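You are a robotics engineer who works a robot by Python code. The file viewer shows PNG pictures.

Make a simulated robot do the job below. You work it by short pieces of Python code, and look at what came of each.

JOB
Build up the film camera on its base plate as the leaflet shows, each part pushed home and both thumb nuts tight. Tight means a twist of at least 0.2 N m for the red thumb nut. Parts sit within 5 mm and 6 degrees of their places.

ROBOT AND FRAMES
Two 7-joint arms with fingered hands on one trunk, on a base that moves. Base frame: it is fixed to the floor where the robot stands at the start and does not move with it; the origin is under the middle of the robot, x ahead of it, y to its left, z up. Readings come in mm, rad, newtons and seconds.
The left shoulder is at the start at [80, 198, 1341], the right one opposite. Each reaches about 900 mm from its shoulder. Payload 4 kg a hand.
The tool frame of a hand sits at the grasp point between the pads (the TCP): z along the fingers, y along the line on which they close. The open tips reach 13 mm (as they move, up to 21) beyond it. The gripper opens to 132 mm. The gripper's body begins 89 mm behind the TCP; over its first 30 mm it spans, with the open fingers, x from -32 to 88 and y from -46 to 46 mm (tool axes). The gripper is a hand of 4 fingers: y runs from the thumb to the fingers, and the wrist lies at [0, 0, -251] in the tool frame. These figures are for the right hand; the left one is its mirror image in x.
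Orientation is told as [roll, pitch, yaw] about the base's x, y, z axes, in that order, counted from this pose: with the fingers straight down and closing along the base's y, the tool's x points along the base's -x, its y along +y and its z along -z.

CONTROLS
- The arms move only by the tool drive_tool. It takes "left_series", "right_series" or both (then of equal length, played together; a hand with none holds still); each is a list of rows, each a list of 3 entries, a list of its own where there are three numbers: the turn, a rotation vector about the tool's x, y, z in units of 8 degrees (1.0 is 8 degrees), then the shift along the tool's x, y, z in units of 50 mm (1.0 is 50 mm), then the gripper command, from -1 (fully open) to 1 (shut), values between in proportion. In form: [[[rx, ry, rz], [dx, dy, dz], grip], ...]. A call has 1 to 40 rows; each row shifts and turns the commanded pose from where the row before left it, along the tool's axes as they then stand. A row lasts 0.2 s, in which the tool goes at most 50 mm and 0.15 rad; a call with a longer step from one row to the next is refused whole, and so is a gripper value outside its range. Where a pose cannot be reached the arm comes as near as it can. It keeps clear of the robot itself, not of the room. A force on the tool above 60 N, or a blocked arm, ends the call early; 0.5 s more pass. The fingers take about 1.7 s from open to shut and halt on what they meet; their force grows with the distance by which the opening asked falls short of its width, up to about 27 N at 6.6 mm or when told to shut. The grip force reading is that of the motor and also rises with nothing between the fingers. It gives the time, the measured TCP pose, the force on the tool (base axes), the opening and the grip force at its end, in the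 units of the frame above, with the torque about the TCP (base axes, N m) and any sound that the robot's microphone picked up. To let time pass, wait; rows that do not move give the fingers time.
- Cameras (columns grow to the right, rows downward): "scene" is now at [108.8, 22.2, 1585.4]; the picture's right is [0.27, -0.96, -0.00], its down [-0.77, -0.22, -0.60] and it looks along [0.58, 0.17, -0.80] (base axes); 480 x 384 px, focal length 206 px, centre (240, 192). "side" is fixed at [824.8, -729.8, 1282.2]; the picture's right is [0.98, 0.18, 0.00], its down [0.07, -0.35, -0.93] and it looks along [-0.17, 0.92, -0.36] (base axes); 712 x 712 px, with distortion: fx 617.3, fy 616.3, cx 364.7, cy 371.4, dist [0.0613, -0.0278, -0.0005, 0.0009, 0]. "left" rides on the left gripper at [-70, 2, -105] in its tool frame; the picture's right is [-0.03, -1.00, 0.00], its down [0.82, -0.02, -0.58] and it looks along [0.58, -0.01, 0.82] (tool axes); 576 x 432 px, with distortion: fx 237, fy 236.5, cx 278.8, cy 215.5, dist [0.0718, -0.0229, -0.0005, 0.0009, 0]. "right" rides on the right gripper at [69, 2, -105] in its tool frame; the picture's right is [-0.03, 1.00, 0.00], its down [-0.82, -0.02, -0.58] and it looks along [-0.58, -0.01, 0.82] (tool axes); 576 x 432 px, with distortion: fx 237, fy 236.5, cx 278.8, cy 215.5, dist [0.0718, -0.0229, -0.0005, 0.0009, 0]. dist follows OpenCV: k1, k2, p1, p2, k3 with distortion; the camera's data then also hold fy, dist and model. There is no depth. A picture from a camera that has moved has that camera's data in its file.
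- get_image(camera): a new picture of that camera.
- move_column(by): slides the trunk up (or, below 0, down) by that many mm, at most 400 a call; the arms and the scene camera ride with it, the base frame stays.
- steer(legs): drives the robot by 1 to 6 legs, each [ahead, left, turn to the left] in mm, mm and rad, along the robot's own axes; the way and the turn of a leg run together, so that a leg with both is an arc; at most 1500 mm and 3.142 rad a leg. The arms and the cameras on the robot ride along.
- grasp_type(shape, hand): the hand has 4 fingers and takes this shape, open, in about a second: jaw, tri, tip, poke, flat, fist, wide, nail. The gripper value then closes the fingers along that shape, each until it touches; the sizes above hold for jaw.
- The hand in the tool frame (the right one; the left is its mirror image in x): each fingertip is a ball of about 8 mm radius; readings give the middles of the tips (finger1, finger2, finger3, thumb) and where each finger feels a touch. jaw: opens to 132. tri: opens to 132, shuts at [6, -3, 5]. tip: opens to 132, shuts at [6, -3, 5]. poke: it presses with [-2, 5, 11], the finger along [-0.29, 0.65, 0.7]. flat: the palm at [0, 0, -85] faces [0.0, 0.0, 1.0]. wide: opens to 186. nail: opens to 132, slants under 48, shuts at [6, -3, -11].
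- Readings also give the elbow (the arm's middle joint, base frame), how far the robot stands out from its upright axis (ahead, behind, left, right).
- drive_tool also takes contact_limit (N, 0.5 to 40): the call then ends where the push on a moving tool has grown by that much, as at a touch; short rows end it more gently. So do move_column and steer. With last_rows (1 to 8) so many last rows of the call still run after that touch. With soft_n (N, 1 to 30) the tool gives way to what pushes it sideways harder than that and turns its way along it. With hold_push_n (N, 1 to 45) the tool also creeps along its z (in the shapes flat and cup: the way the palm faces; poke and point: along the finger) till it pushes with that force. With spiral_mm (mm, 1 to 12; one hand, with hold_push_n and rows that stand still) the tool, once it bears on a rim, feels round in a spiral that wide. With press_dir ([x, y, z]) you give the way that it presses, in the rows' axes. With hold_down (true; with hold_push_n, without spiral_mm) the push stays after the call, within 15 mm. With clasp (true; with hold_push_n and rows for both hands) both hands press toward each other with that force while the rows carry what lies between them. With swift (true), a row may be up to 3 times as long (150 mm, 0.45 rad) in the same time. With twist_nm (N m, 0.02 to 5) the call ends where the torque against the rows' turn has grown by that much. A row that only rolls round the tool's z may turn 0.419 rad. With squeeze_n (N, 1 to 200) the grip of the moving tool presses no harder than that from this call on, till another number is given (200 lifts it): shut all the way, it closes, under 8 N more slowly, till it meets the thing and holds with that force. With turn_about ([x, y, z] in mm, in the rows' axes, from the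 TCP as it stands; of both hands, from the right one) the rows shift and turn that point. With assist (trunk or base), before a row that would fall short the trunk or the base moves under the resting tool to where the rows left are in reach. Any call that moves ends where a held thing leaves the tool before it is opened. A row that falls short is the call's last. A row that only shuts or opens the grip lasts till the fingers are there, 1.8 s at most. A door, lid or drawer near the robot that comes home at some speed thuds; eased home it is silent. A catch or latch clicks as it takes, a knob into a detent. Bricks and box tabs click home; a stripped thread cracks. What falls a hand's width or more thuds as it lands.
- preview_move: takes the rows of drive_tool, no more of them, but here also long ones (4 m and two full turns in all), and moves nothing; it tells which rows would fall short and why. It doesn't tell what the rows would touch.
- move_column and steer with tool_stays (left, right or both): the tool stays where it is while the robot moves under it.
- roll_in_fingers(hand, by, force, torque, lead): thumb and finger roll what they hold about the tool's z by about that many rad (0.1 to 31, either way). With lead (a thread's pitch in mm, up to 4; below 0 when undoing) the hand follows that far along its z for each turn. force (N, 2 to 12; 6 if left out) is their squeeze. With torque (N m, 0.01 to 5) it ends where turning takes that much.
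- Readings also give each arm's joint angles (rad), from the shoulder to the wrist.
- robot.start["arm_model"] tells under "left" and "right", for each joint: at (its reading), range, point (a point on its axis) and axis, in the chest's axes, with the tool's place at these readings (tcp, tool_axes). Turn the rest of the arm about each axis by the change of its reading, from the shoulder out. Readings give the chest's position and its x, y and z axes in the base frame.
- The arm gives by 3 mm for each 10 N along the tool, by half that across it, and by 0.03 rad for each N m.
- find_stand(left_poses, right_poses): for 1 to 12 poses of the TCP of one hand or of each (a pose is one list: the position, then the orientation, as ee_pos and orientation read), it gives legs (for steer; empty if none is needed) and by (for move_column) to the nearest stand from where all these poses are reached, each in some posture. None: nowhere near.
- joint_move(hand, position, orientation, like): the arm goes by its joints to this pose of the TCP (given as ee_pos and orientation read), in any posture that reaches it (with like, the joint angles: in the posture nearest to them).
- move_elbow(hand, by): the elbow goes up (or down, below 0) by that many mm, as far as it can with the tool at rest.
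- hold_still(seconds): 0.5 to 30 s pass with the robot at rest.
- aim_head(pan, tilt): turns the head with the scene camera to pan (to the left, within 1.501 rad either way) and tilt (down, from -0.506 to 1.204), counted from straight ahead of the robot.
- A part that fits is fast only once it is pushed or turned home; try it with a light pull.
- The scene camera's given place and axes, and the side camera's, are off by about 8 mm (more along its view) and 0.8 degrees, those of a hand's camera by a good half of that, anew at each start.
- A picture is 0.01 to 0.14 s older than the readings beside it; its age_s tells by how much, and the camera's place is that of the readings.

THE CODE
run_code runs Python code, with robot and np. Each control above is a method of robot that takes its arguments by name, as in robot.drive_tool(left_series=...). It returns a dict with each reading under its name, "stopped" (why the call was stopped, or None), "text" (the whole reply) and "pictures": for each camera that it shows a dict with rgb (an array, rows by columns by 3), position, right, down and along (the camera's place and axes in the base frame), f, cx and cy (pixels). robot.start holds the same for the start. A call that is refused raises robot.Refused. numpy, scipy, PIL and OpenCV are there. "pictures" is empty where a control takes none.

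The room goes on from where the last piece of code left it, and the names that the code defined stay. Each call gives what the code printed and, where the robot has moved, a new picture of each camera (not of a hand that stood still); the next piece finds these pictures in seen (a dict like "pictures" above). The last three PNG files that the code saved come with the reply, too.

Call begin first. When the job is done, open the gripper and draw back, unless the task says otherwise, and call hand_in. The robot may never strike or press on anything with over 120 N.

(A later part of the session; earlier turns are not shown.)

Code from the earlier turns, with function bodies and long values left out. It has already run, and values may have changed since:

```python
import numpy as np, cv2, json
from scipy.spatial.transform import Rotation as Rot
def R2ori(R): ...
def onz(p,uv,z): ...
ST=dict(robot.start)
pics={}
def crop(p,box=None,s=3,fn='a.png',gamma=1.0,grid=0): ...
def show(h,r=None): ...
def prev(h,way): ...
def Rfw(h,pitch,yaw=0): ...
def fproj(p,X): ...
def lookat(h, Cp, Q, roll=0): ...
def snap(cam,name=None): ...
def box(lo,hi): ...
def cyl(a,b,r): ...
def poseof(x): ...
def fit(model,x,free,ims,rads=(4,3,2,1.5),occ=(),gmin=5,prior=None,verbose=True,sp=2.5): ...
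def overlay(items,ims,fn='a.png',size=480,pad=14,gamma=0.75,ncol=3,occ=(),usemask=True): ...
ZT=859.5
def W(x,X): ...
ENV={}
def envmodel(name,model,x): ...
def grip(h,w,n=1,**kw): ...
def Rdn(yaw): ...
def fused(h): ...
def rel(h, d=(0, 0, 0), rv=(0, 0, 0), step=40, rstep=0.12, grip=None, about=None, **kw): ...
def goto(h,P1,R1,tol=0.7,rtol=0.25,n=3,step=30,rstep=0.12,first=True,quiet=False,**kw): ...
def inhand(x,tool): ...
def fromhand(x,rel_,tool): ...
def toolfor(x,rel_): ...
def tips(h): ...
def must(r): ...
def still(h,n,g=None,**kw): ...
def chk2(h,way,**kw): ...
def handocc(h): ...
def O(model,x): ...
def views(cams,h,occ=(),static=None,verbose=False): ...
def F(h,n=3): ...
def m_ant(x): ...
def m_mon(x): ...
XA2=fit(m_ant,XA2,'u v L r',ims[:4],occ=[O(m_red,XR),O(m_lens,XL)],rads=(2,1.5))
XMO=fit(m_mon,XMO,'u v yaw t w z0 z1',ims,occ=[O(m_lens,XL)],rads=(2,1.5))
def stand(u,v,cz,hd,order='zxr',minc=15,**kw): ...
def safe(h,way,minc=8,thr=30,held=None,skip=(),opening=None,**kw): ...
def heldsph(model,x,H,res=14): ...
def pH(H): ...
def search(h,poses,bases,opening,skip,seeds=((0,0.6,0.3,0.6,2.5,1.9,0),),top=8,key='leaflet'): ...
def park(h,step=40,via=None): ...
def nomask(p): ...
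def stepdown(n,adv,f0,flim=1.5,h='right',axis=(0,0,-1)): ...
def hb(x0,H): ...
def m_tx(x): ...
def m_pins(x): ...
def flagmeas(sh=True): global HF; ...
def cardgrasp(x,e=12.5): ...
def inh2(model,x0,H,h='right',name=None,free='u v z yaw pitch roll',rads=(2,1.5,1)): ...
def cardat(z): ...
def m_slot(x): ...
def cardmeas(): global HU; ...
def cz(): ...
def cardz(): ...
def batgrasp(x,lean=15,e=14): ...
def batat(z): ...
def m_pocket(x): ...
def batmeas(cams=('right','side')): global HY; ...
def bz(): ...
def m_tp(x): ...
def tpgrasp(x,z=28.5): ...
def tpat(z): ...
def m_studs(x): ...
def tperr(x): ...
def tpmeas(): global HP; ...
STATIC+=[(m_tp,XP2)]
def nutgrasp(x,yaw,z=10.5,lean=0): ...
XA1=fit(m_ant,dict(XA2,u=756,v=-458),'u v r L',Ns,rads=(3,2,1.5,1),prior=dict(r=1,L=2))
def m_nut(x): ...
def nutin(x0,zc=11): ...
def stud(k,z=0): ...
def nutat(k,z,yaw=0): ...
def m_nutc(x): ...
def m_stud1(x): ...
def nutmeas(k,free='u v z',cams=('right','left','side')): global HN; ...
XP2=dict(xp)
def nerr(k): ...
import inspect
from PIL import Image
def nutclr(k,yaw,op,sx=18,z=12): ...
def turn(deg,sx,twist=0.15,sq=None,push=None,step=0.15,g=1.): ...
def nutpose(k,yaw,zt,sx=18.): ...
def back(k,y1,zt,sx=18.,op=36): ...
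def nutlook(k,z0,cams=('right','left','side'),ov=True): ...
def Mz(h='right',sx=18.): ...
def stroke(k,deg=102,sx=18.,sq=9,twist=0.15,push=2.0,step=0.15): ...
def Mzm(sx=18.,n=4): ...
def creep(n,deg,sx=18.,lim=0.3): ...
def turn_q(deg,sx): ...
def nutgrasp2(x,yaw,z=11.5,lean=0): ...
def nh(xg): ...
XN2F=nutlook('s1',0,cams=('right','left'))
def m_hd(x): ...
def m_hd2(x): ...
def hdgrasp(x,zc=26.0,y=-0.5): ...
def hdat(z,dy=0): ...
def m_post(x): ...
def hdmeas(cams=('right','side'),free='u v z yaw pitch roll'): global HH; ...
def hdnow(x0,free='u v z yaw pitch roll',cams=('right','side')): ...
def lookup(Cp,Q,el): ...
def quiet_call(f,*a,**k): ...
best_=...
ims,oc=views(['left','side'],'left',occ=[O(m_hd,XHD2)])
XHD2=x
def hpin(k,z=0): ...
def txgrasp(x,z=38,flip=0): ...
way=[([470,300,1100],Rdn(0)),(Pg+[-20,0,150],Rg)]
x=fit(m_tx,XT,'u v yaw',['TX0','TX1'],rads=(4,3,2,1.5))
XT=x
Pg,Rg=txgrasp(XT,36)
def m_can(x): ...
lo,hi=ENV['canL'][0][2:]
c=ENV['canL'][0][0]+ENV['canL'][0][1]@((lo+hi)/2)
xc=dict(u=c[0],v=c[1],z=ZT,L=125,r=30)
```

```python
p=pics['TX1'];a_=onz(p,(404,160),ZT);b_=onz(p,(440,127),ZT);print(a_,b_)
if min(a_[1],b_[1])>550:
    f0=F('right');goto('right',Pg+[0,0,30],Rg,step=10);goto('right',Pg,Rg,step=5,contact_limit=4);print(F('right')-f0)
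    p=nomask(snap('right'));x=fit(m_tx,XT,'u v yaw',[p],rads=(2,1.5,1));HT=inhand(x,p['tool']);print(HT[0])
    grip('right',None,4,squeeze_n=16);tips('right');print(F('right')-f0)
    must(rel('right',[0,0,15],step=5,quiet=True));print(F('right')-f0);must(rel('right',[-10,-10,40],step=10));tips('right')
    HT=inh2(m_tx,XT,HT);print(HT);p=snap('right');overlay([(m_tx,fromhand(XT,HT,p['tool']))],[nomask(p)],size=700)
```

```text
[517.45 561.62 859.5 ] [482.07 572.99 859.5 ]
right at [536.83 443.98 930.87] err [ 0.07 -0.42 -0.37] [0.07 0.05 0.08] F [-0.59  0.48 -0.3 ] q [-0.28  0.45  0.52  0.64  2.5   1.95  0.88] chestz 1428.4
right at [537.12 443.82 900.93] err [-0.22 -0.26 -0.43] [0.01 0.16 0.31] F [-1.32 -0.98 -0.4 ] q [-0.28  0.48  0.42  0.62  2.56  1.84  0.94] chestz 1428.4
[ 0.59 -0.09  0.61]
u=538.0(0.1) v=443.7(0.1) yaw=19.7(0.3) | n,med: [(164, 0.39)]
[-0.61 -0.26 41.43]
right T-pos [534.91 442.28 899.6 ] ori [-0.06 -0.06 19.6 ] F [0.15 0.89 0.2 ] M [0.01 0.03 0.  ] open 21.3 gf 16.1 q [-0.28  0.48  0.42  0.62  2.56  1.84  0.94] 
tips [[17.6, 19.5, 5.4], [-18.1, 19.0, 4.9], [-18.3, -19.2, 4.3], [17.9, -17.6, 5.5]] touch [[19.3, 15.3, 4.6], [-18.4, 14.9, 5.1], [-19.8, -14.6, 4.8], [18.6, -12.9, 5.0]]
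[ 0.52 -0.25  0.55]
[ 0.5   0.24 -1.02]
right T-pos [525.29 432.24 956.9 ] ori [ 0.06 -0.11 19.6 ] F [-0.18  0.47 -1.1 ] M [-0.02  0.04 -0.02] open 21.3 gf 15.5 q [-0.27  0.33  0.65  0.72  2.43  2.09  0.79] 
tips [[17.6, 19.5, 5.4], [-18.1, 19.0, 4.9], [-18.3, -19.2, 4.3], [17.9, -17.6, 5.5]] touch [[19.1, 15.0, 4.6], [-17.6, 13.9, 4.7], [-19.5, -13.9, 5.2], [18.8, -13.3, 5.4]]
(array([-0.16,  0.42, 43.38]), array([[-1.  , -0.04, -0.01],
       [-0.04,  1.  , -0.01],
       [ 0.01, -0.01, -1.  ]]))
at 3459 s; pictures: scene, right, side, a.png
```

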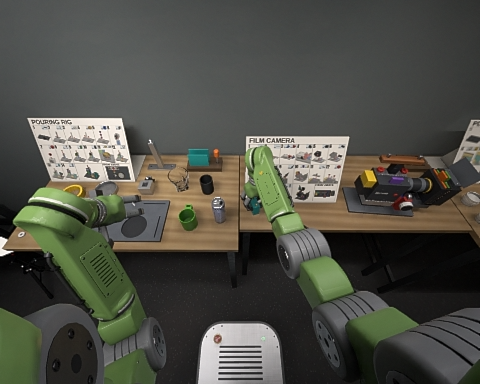

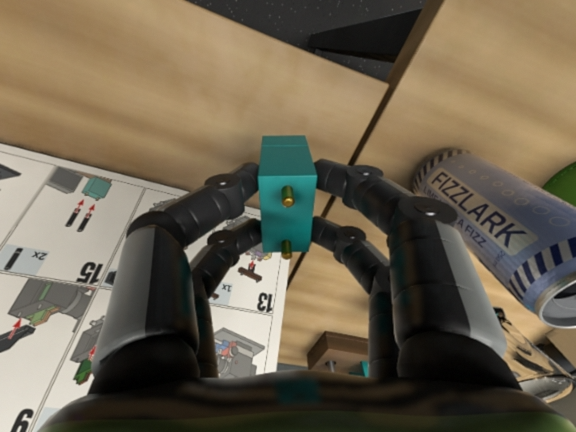

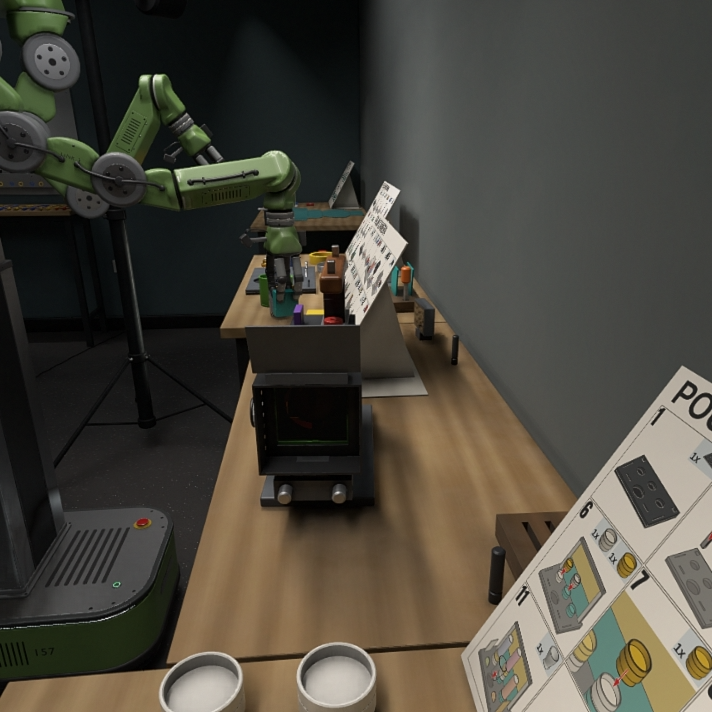

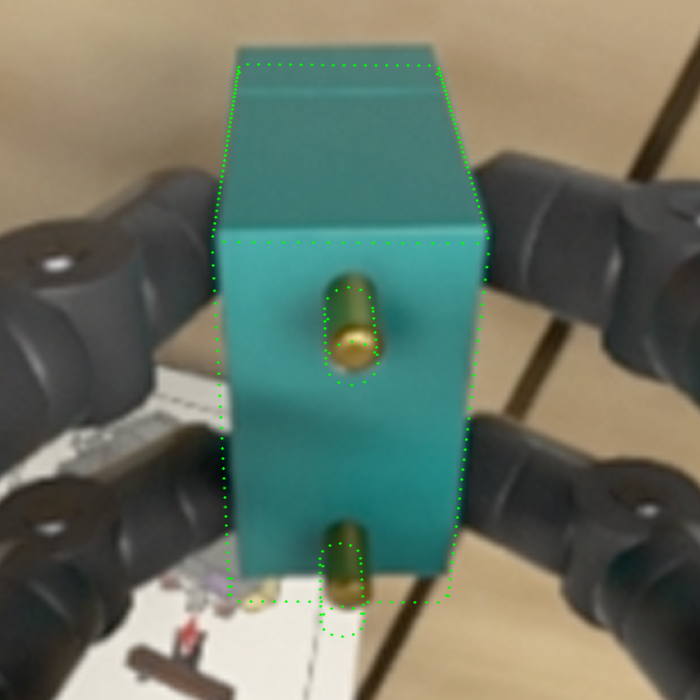

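```python
HT=(np.array([2.2,0,41.3]),np.diag([-1.,1,-1]))
HT=inh2(m_tx,XT,HT,rads=(3,2,1.5,1));print(HT);p=snap('right');overlay([(m_tx,fromhand(XT,HT,p['tool']))],[nomask(p)],size=700)
ENV.pop('tx',None);hs=heldsph(m_tx,XT,HT)
def txat(z,flip=0): p_=hpin('p0',z);return dict(XT,u=p_[0],v=p_[1],z=p_[2],yaw=XHD2['yaw']+180+flip,pitch=0,roll=0)
Pm_,Rm_=toolfor(txat(30),HT);print(Pm_,np.degrees(R2ori(Rm_)))
o=search('right',[(Pm_+[0,0,10],Rm_),(Pm_+[0,0,-32],Rm_)],[(u,v,cz,0) for u in(-60,-30,0,30) for v in(-10,50,130) for cz in(1430,)],30,('table','tx'),seeds=((0,0.6,0.8,0.5,2.0,2.6,-0.6),),key='handle',top=10)
```

```text
(array([ 1.47,  0.34, 47.26]), array([[-1.  , -0.02, -0.04],
       [-0.02,  1.  ,  0.  ],
       [ 0.04,  0.01, -1.  ]]))
[ 624.17  -58.31 1200.59] [ 0.25 -2.43 86.49]
(-60, -10, 1430, 0) {'handle': 24} 0.36 [-0.22  1.15  0.38  0.4   2.22  2.47 -0.66] [-0.22  1.08  0.33  0.47  2.28  2.39 -0.61]
(-60, 50, 1430, 0) {'handle': 24} 0.32 [-0.13  1.05  0.53  0.36  2.19  2.52 -0.79] [-0.13  0.98  0.48  0.44  2.25  2.44 -0.74]
(-60, 130, 1430, 0) {'handle': 24} 0.28 [ 0.    1.01  0.62  0.31  2.19  2.52 -0.93] [ 0.    0.94  0.57  0.4   2.24  2.45 -0.87]
(-30, -10, 1430, 0) {'handle': 24} 0.22 [-0.24  0.91  0.69  0.4   2.09  2.64 -0.78] [-0.24  0.85  0.61  0.51  2.15  2.56 -0.72]
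(-30, 130, 1430, 0) {'handle': 24} 0.22 [ 0.    0.8   0.9   0.29  2.09  2.65 -1.03] [ 0.    0.72  0.83  0.41  2.15  2.57 -0.97]
(-30, 50, 1430, 0) {'handle': 24} 0.21 [-0.14  0.83  0.82  0.35  2.08  2.66 -0.9 ] [-0.14  0.76  0.75  0.46  2.14  2.58 -0.83]
(0, 130, 1430, 0) {'handle': 24} 0.12 [ 0.    0.62  1.14  0.27  2.    2.74 -1.11] [ 0.    0.54  1.05  0.41  2.07  2.67 -1.04]
(0, -10, 1430, 0) {'handle': 24} 0.12 [-0.25  0.72  0.95  0.37  2.    2.75 -0.86] [-0.25  0.65  0.86  0.5   2.06  2.67 -0.8 ]
(0, 50, 1430, 0) {'handle': 24} 0.11 [-0.14  0.65  1.07  0.32  1.99  2.76 -0.97] [-0.14  0.58  0.98  0.46  2.05  2.68 -0.91]
(30, 130, 1430, 0) {'handle': 24} 0.05 [ 0.    0.45  1.36  0.24  1.94  2.82 -1.17] [ 0.    0.37  1.26  0.41  2.    2.75 -1.11]
at 3459 s; pictures: a.png
```

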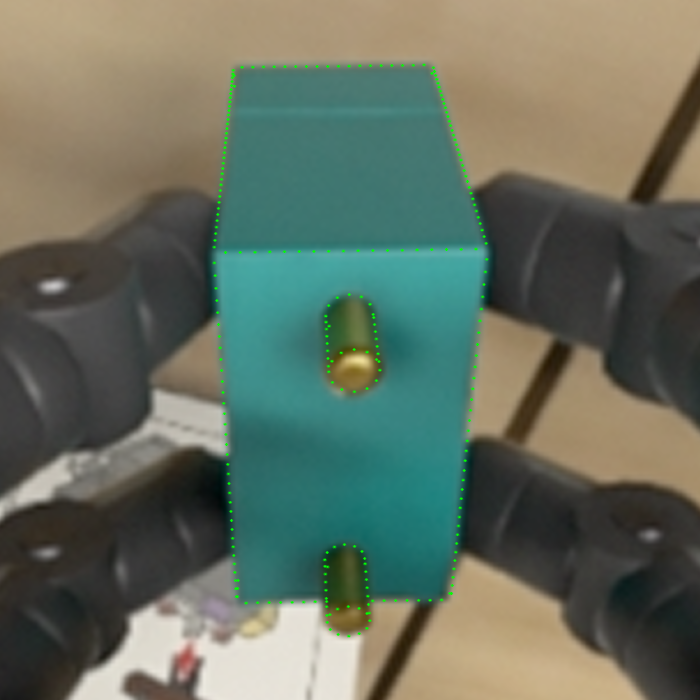

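```python
safe('right',[([500,410,1060],Rdn(40)),([500,400,1140],Rdn(70))],step=25,held=hs)
stand(-45,40,1428,0,'x',held={'right':hs});show('right')
Pm_,Rm_=toolfor(txat(45),HT)
way=[([540,-50,1205],Rm_),(Pm_,Rm_)]
prev('right',way);safe('right',way,step=20,held=hs);tips('right')
res=[]
for roll in (0,20,35):
    Pv,Rv=lookat('left',[400,-10,1125],[623,-58,1150],roll);wayL=[([420,220,1130],Rfw('left',45,-15)),(Pv+[-20,30,0],Rv),(Pv,Rv)]
    r=quiet_call(prev,'left',wayL);f_,w,qs=quiet_call(chk2,'left',wayL,thr=50);ok='every row' in r['text'];print(roll,Pv,ok,f_,{k:v[0] for k,v in w.items()})
```

```text
check right IKfail [] near {} q_end [-0.22  0.17  1.44  0.36  2.08  2.6  -0.49]
right T-pos [ 500.19  398.22 1139.7 ] ori [-0.34 -0.34 70.3 ] F [ 0.48 -0.14 -1.3 ] M [-0.02  0.02 -0.01] open 21.3 gf 16.4 q [-0.21  0.15  1.44  0.39  2.1   2.58 -0.48] 
base check {}
stand (array([-49.89,  37.64,   0.  ]), np.float64(-0.11459155902616475)) 1432.0
right T-pos [ 510.89  -60.22 1142.6 ] ori [-0.17 -0.17 69.5 ] F [-0.73 -0.73 -1.  ] M [-0.    0.03 -0.01] open 21.3 gf 16.1 q [-0.21  0.16  1.44  0.38  2.09  2.59 -0.48] 
every row is in reach
right fingertips at the last pose, as now bent (base frame): [[599.0, 95.0, 1209.0], [592.0, 131.0, 1210.0], [629.0, 139.0, 1210.0], [636.0, 103.0, 1209.0]]
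check right IKfail [] near {'handle': (27, 1, 'held')} q_end [-0.16  0.99  0.74  0.18  2.25  2.44 -0.71]
right T-pos [ 624.06  -54.66 1215.3 ] ori [-0.11 -2.23 86.4 ] F [ 0.17 -1.61 -1.3 ] M [-0.01  0.    0.02] open 21.3 gf 16.1 q [-0.16  0.97  0.71  0.28  2.17  2.53 -0.78] 
tips [[17.6, 19.5, 5.4], [-18.1, 19.0, 4.9], [-18.3, -19.2, 4.3], [17.9, -17.6, 5.5]] touch [[18.4, 15.6, 5.9], [-18.4, 13.6, 5.4], [-19.1, -13.2, 5.1], [17.9, -12.9, 5.1]]
0 [ 521.62  -35.55 1136.29] True [] {}
20 [ 521.74  -34.8  1136.64] True [] {'hand_right': 30}
35 [ 521.79  -34.34 1137.06] True [] {'hand_right': 23}
at 3467 s; pictures: scene, right, left, side
```

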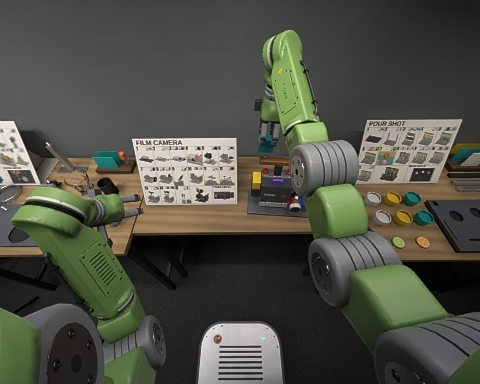

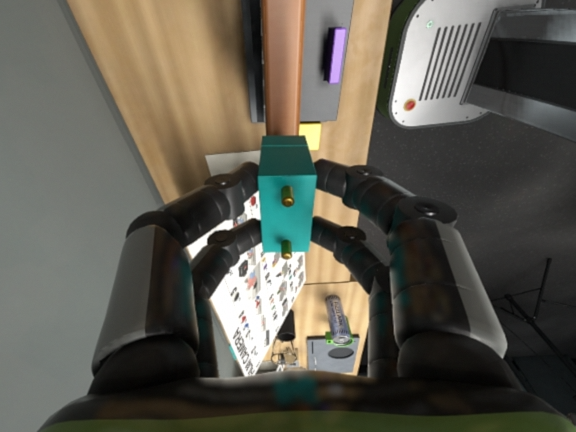

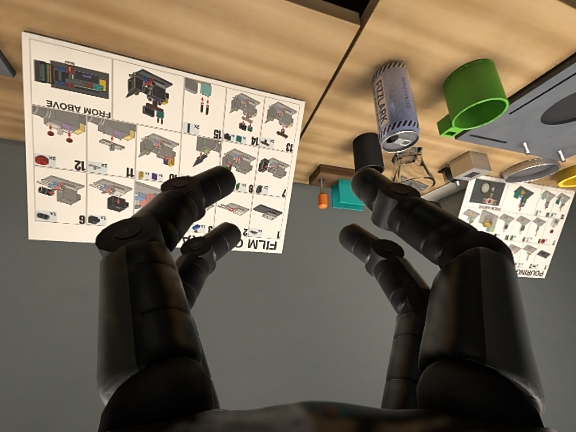

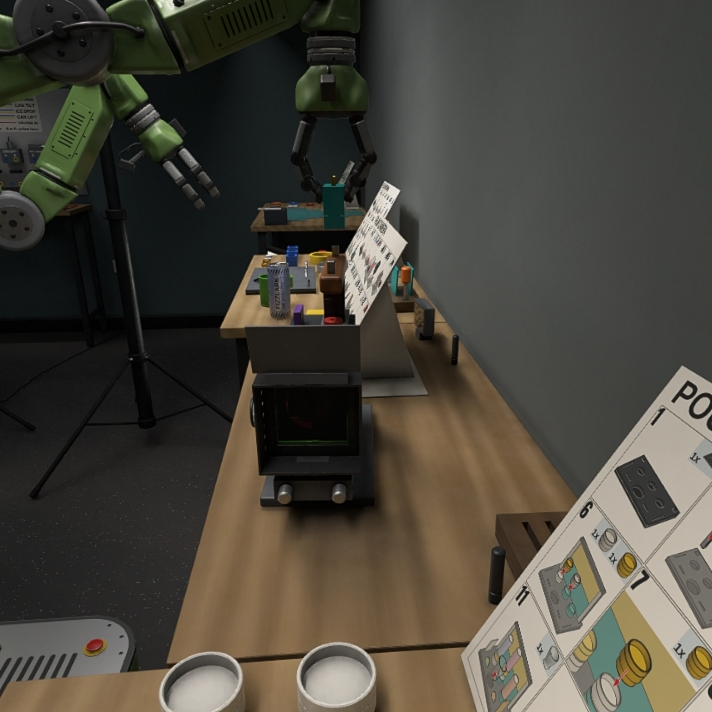

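```python
PlT,RlT=lookat('left',[415,-15,1108],[623,-58,1135],0);wayL=[([420,220,1130],Rfw('left',45,-15)),(PlT+[-20,30,0],RlT),(PlT,RlT)]
prev('left',wayL);safe('left',wayL,step=30);still('left',2,quiet=True)
def m_hpin(x): k=x['k'];return [box([x[k]-x['p'],-x['q'],x['hs']+x['t']],[x[k]+x['p'],x['q'],x['hs']+x['t']+x['ph']])]
def pinmeas(model,x0,H,k,tgt,cams=('right','left','side'),free='u v z yaw pitch roll',rads=(3,2,1.5,1),hole=(0,0,0)):
    xg=fromhand(x0,H,fused('right'))
    ims,oc=views(list(cams),'right',occ=[O(model,xg),handocc('left')]);nomask(ims[0]);nomask(ims[1])
    x=fit(model,xg,free,ims,occ=oc[:1]+oc[2:],rads=rads,prior=dict(u=2,v=2,z=3,yaw=1.5,pitch=1.5,roll=1.5))
    s=fit(m_hpin,dict(XHD2,k=k),'u v',ims,occ=oc[:1]+[O(model,x)],rads=(1.5,1),prior=dict(u=1,v=1),gmin=3)
    H=inhand(x,ims[0]['tool']);e=W(x,list(hole))-W(s,[s[k],0,s['hs']+s['t']+s['ph']])
    er=np.degrees(Rot.from_matrix(poseof(x)[1]@poseof(tgt)[1].T).as_rotvec())
    print('foot-pintop',e.round(2),'rot',er.round(1),'pin shift',(W(s,[0,0,0])-W(XHD2,[0,0,0])).round(2),'H',H[0].round(1))
    overlay([(model,x),(m_hpin,s)],ims,size=620,pad=6,occ=oc[:1]);return x,e,er,H,ims
x,e,er,HT,ims=pinmeas(m_tx,XT,HT,'p0',txat(0),rads=(4,3,2,1.5,1))
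uv=fproj(ims[1],np.array([W(x,[0,0,0])]))[0];c=crop(ims[1],(uv[0]-45,uv[1]-55,uv[0]+45,uv[1]+25),12,None,gamma=0.6);Image.fromarray(c[::-1,::-1]).save('b.png')
```

```text
every row is in reach
left fingertips at the last pose, as now bent (base frame): [[524.0, 70.0, 1106.0], [541.0, 72.0, 1138.0], [537.0, 148.0, 1135.0], [520.0, 146.0, 1103.0]]
check left IKfail [] near {} q_end [-0.65  0.06  0.19  1.89  2.37  1.33  1.62]
left T-pos [ 536.38  -39.41 1122.3 ] ori [  5.04  61.76 171.61] F [-1.24 -0.69  0.2 ] M [ 0.01 -0.01 -0.01] open 59.8 gf 0.1 q [-0.65  0.05  0.21  1.9   2.37  1.34  1.61] 
u=624.0(0.2) v=-55.6(0.2) z=1165.7(0.2) yaw=85.3(0.3) pitch=-0.7(0.2) roll=0.8(0.3) | n,med: [(169, 0.45), (92, 0.39), (150, 0.33)]
u=619.1(0.4) v=-112.4(0.3) | n,med: [(33, 0.42), (37, 0.3)]
foot-pintop [ 0.43  1.51 26.28] rot [0.8 0.7 0.2] pin shift [-0.18  0.61  0.  ] H [ 0.4  0.5 48.4]
at 3472 s; pictures: scene, left, side, a.png, b.png
```

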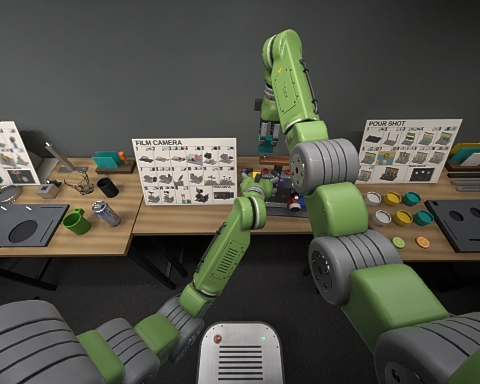

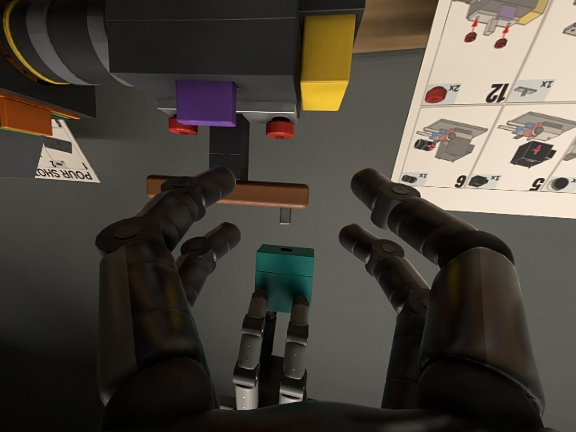

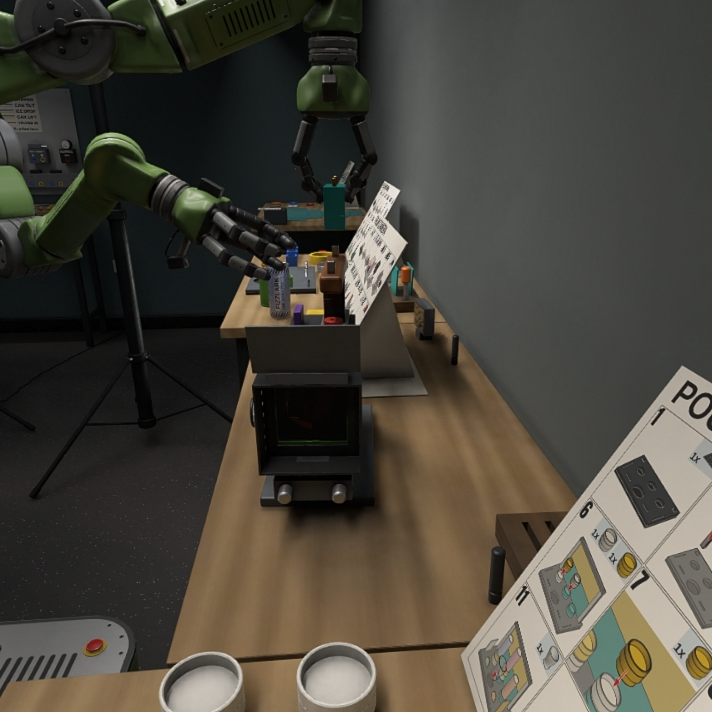

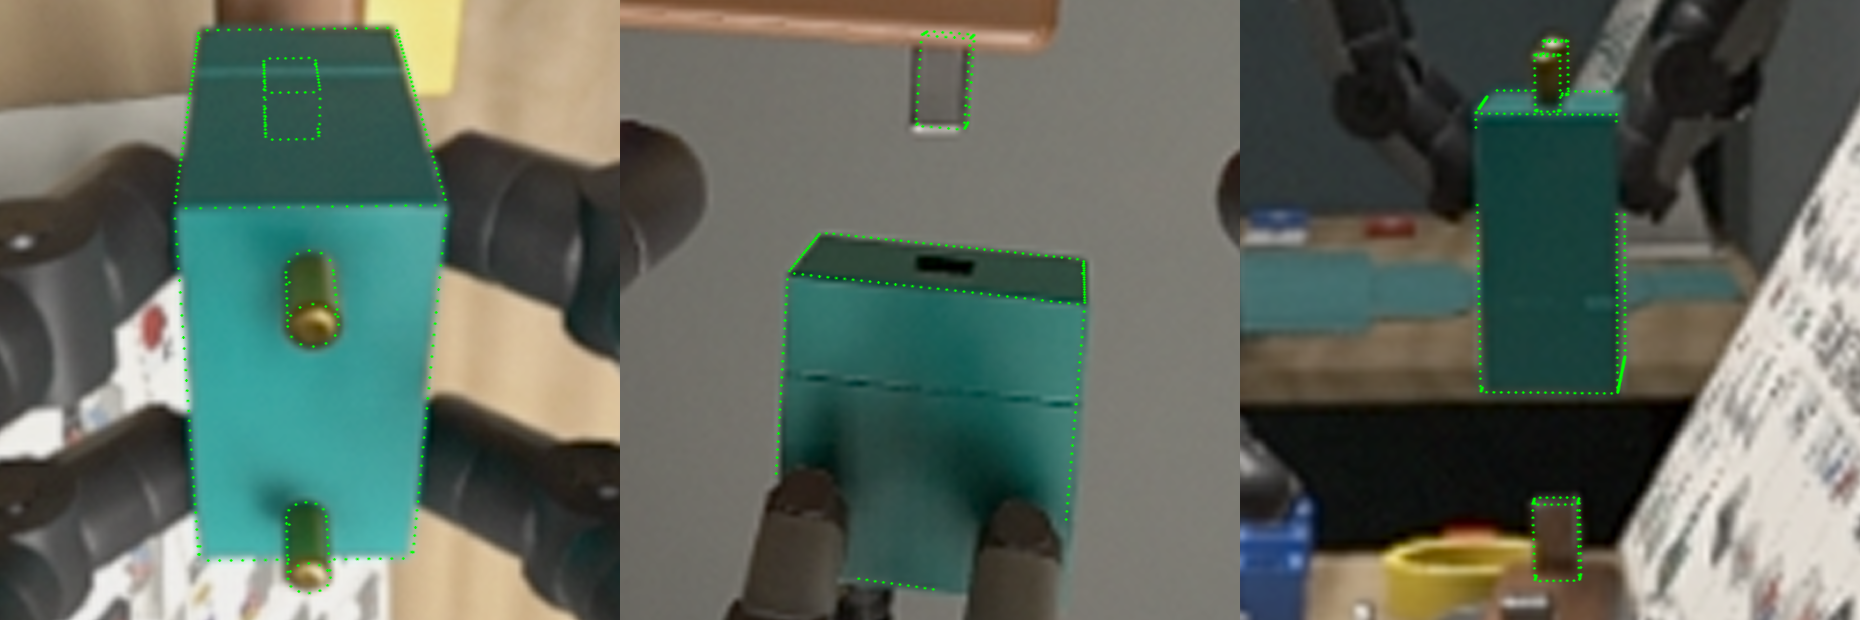

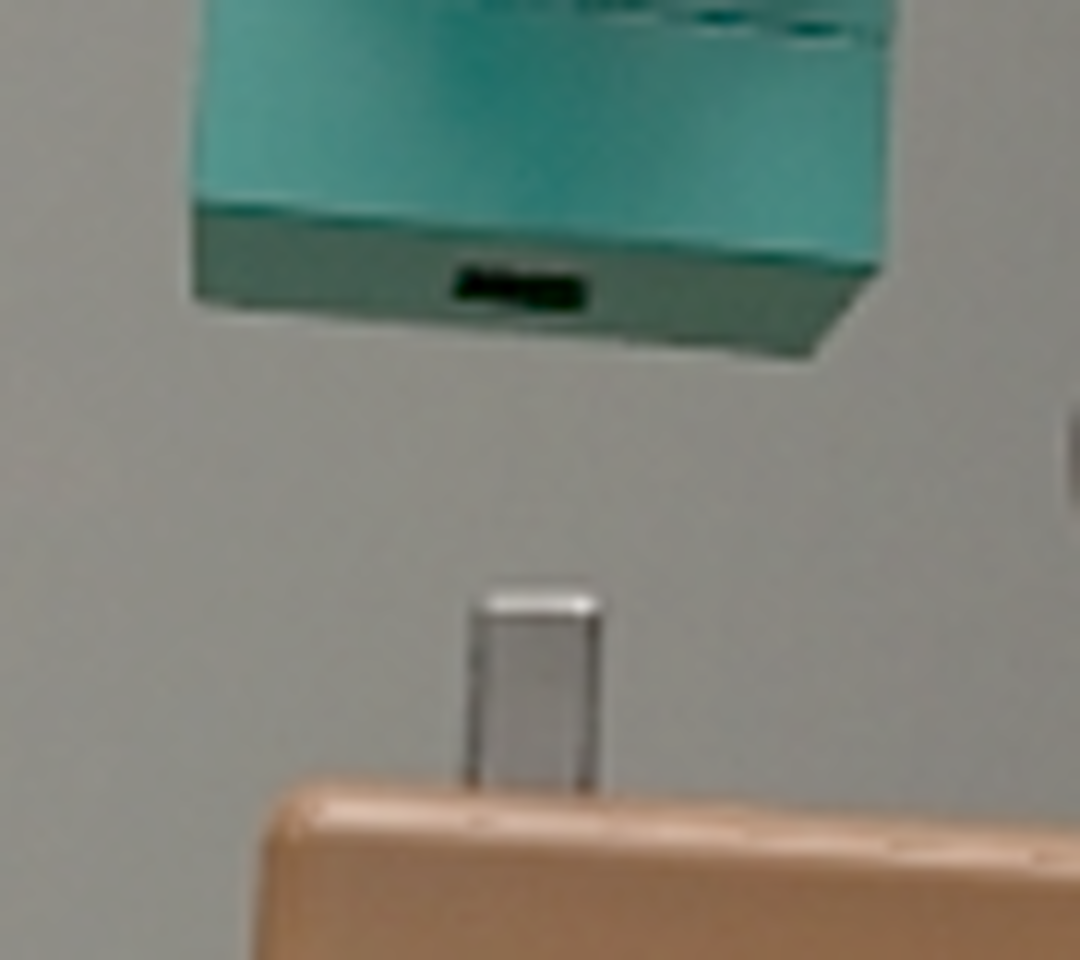

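```python
XHD2['p']=4.7;XHD2['q']=4.7;XHD2['ph']=16.6
def correct(x,e,er,dz,hole=(0,0,0),step=4):
    P,R=fused('right');Q=Rot.from_rotvec(np.radians(-er)).as_matrix();S0=W(x,list(hole))
    return goto('right',S0-e+[0,0,dz]+Q@(P-S0),Q@R,step=step,tol=0.6)
correct(x,e+[0,0.6,0],er,4.0)
x,e,er,HT,ims=pinmeas(m_tx,XT,HT,'p0',txat(0));f0=F('right')
```

```text
right at [ 623.42  -58.1  1191.86] err [ 0.23 -0.52 -0.14] [-0.29 -0.08  0.24] F [ 1.08  0.52 -1.2 ] q [-0.16  0.91  0.7   0.33  2.19  2.5  -0.75] chestz 1427.4
u=623.7(0.2) v=-57.6(0.2) z=1143.5(0.2) yaw=84.5(0.3) pitch=-0.1(0.2) roll=-0.1(0.3) | n,med: [(168, 0.39), (94, 0.37), (152, 0.38)]
u=619.0(0.4) v=-113.0(0.3) | n,med: [(31, 0.4), (29, 0.37)]
foot-pintop [0.22 0.15 3.56] rot [ 0.1 -0.1 -0.7] pin shift [-0.27  0.    0.  ] H [ 1.   0.  48.4]
at 3478 s; pictures: scene, right, side, a.png
```

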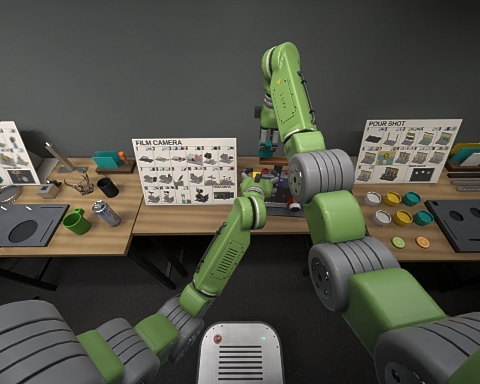

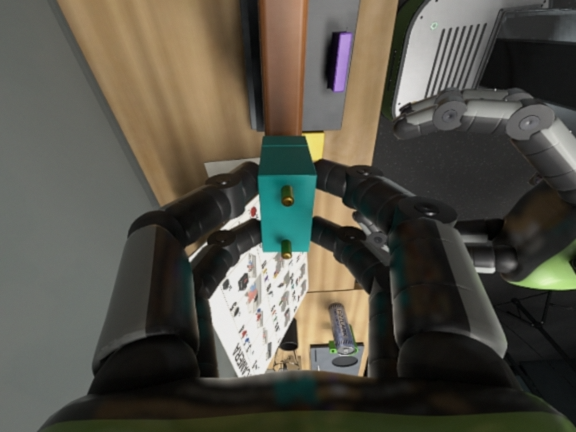

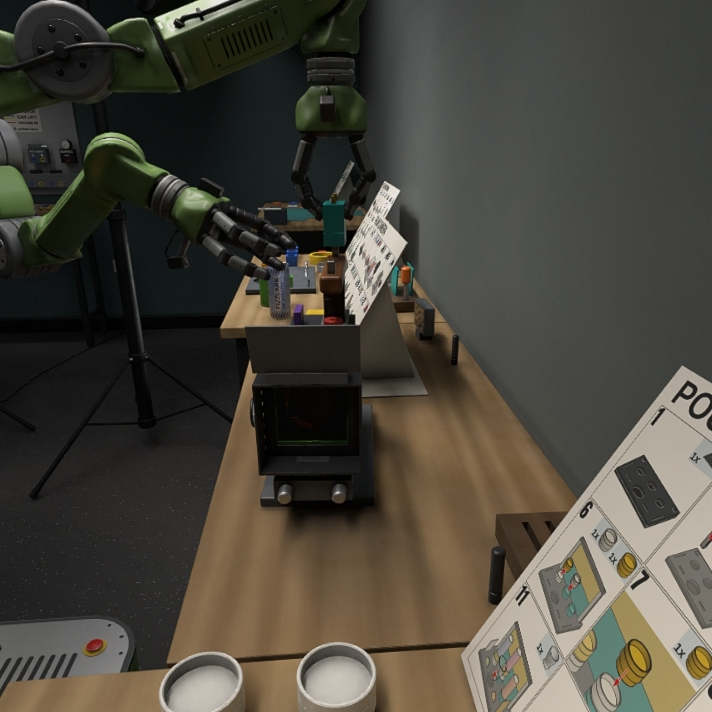

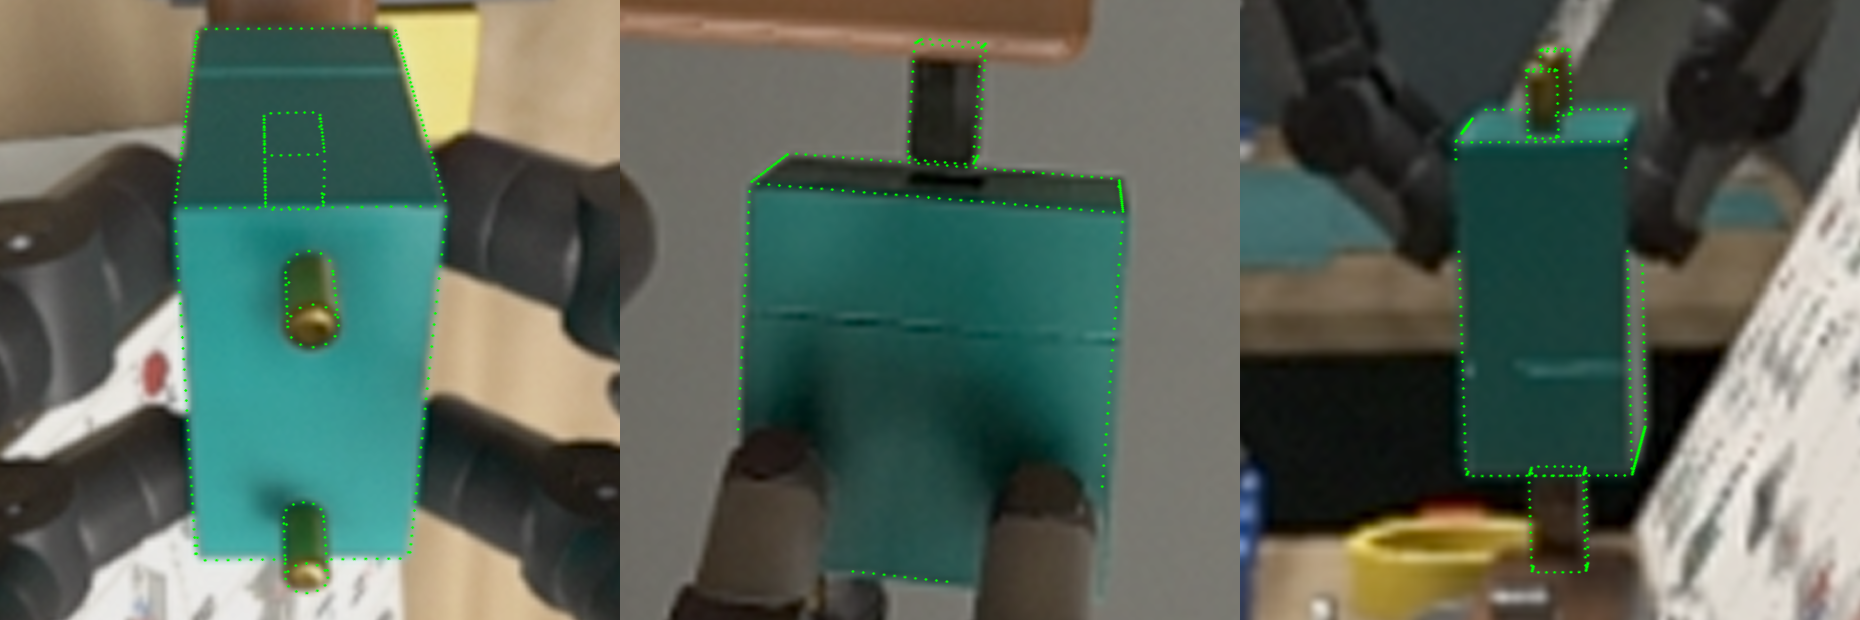

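```python
ST.pop('heard',None)
rel('right',[-0.2,-0.5,-1.5],[0,0,0.5],step=2,quiet=True)
ok=stepdown(14,1.5,f0,flim=2.5)
print(W(hb(XT,HT),[0,0,0])-hpin('p0'),ST.get('heard'))
pl=snap('left');uv=fproj(pl,np.array([hpin('p0',16)]))[0];c=crop(pl,(uv[0]-45,uv[1]-30,uv[0]+45,uv[1]+40),12,None,gamma=0.5);Image.fromarray(c[::-1,::-1]).save('b.png')
```

```text
adv -0.1 F [ 0.45  0.32 -0.02] 
  adv 2.6 F [ 0.13 -0.11  0.06] 
  adv 3.2 F [ 0.17 -0.66 -0.45] 
  adv 4.7 F [ 0.3  -0.54 -0.43] 
  adv 6.3 F [ 0.45 -0.24 -0.24] 
  adv 6.5 F [ 0.12 -0.05 -0.2 ] 
  adv 9.1 F [ 0.11  0.04 -0.3 ] 
  adv 10.6 F [ 0.22  0.31 -0.09] 
  adv 12.3 F [ 0.01 -0.34 -0.01] 
  adv 13.0 F [ 0.19 -0.36 -0.23] 
  adv 14.5 F [ 0.26 -0.18 -0.58] 
  adv 16.0 F [ 0.17 -0.46  0.07] 
  adv 16.7 F [ 0.08 -0.38  0.47] 
  adv 17.0 F [ 0.47 -0.09  1.78] 
[0.78 1.21 0.25] None
at 3498 s; pictures: scene, right, side, b.png
```

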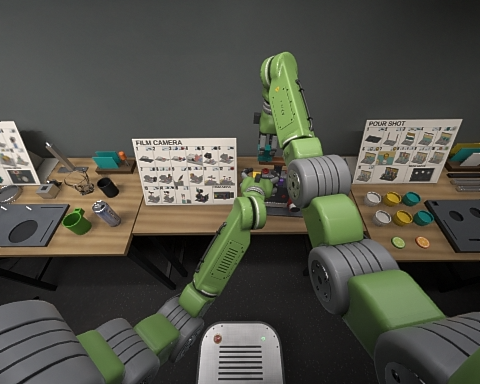

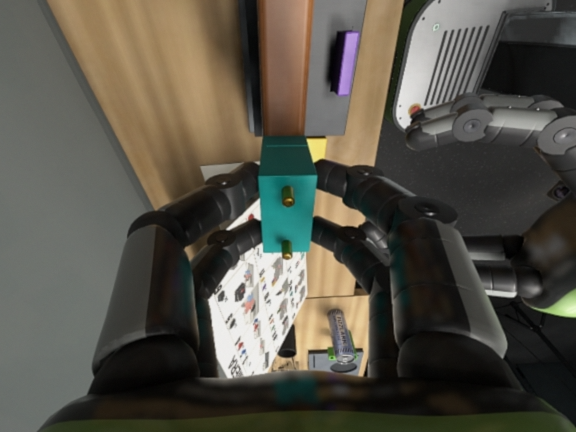

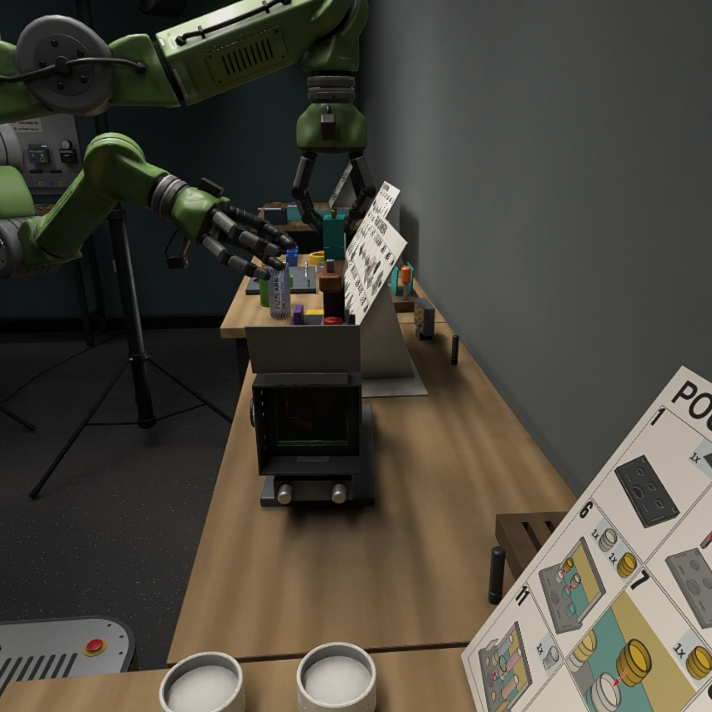

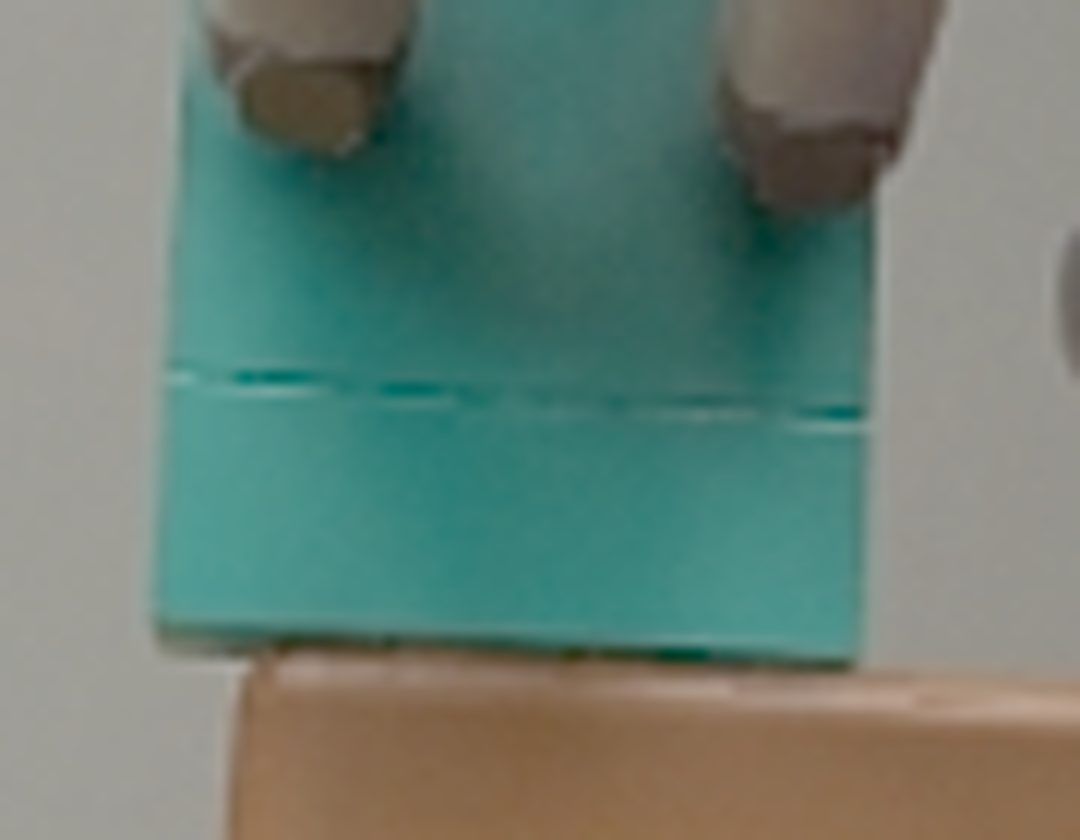

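```python
ok=stepdown(6,1.3,f0,flim=9.5);print(ST.get('heard'),W(hb(XT,HT),[0,0,0])-hpin('p0'))
for i in range(5):
    f=F('right')-f0
    if f[2]<2.5: break
    rel('right',[0,0,min(2.0,f[2]*0.3)],step=2,quiet=True)
print(f);grip('right',46,4);print(ST.get('heard'))
must(rel('right',[0,0,38],step=8));still('right',2,quiet=True)
ims,oc=views(['right','left','side'],'right',occ=[O(m_tx,txat(0)),handocc('left')])
XT2=fit(m_tx,txat(0),'u v z yaw pitch roll',ims,occ=oc[:1]+oc[2:]+[O(m_hd,XHD2)],rads=(3,2,1.5,1),prior=dict(u=2,v=2,z=2,yaw=2,pitch=1.5,roll=1.5));print(W(XT2,[0,0,0])-hpin('p0'))
overlay([(m_tx,XT2)],ims,size=600,occ=oc[:1])
```

```text
adv 1.4 F [0.37 0.66 4.05] 
  adv 1.6 F [0.52 1.7  6.37] 
  adv 1.8 F [0.66 1.68 7.57] 
  adv 0.8 F [0.55 2.08 9.01] 
  adv 0.9 F [ 0.07  2.65 10.97] 
None [ 1.46  1.29 -0.41]
[-0.03 -0.29  1.42]
right T-pos [ 623.    -57.27 1171.3 ] ori [-0.29 -1.83 86.46] F [ 0.27  0.23 -0.4 ] M [ 0.01 -0.01 -0.01] open 44.5 gf 0.0 q [-0.17  0.88  0.67  0.38  2.22  2.46 -0.72] 
None
right T-pos [ 624.5   -58.95 1210.3 ] ori [-0.4  -1.83 86.46] F [-0.55  0.26  0.1 ] M [0.01 0.02 0.03] open 44.5 gf 0.0 q [-0.16  0.95  0.71  0.3   2.16  2.53 -0.78] 
u=623.5(0.3) v=-56.0(0.2) z=1123.8(0.1) yaw=85.2(0.3) pitch=1.4(0.2) roll=0.5(0.3) | n,med: [(173, 0.32), (122, 0.42), (199, 0.28)]
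[-0.23  1.62  0.47]
at 3513 s; pictures: scene, right, side, a.png
```

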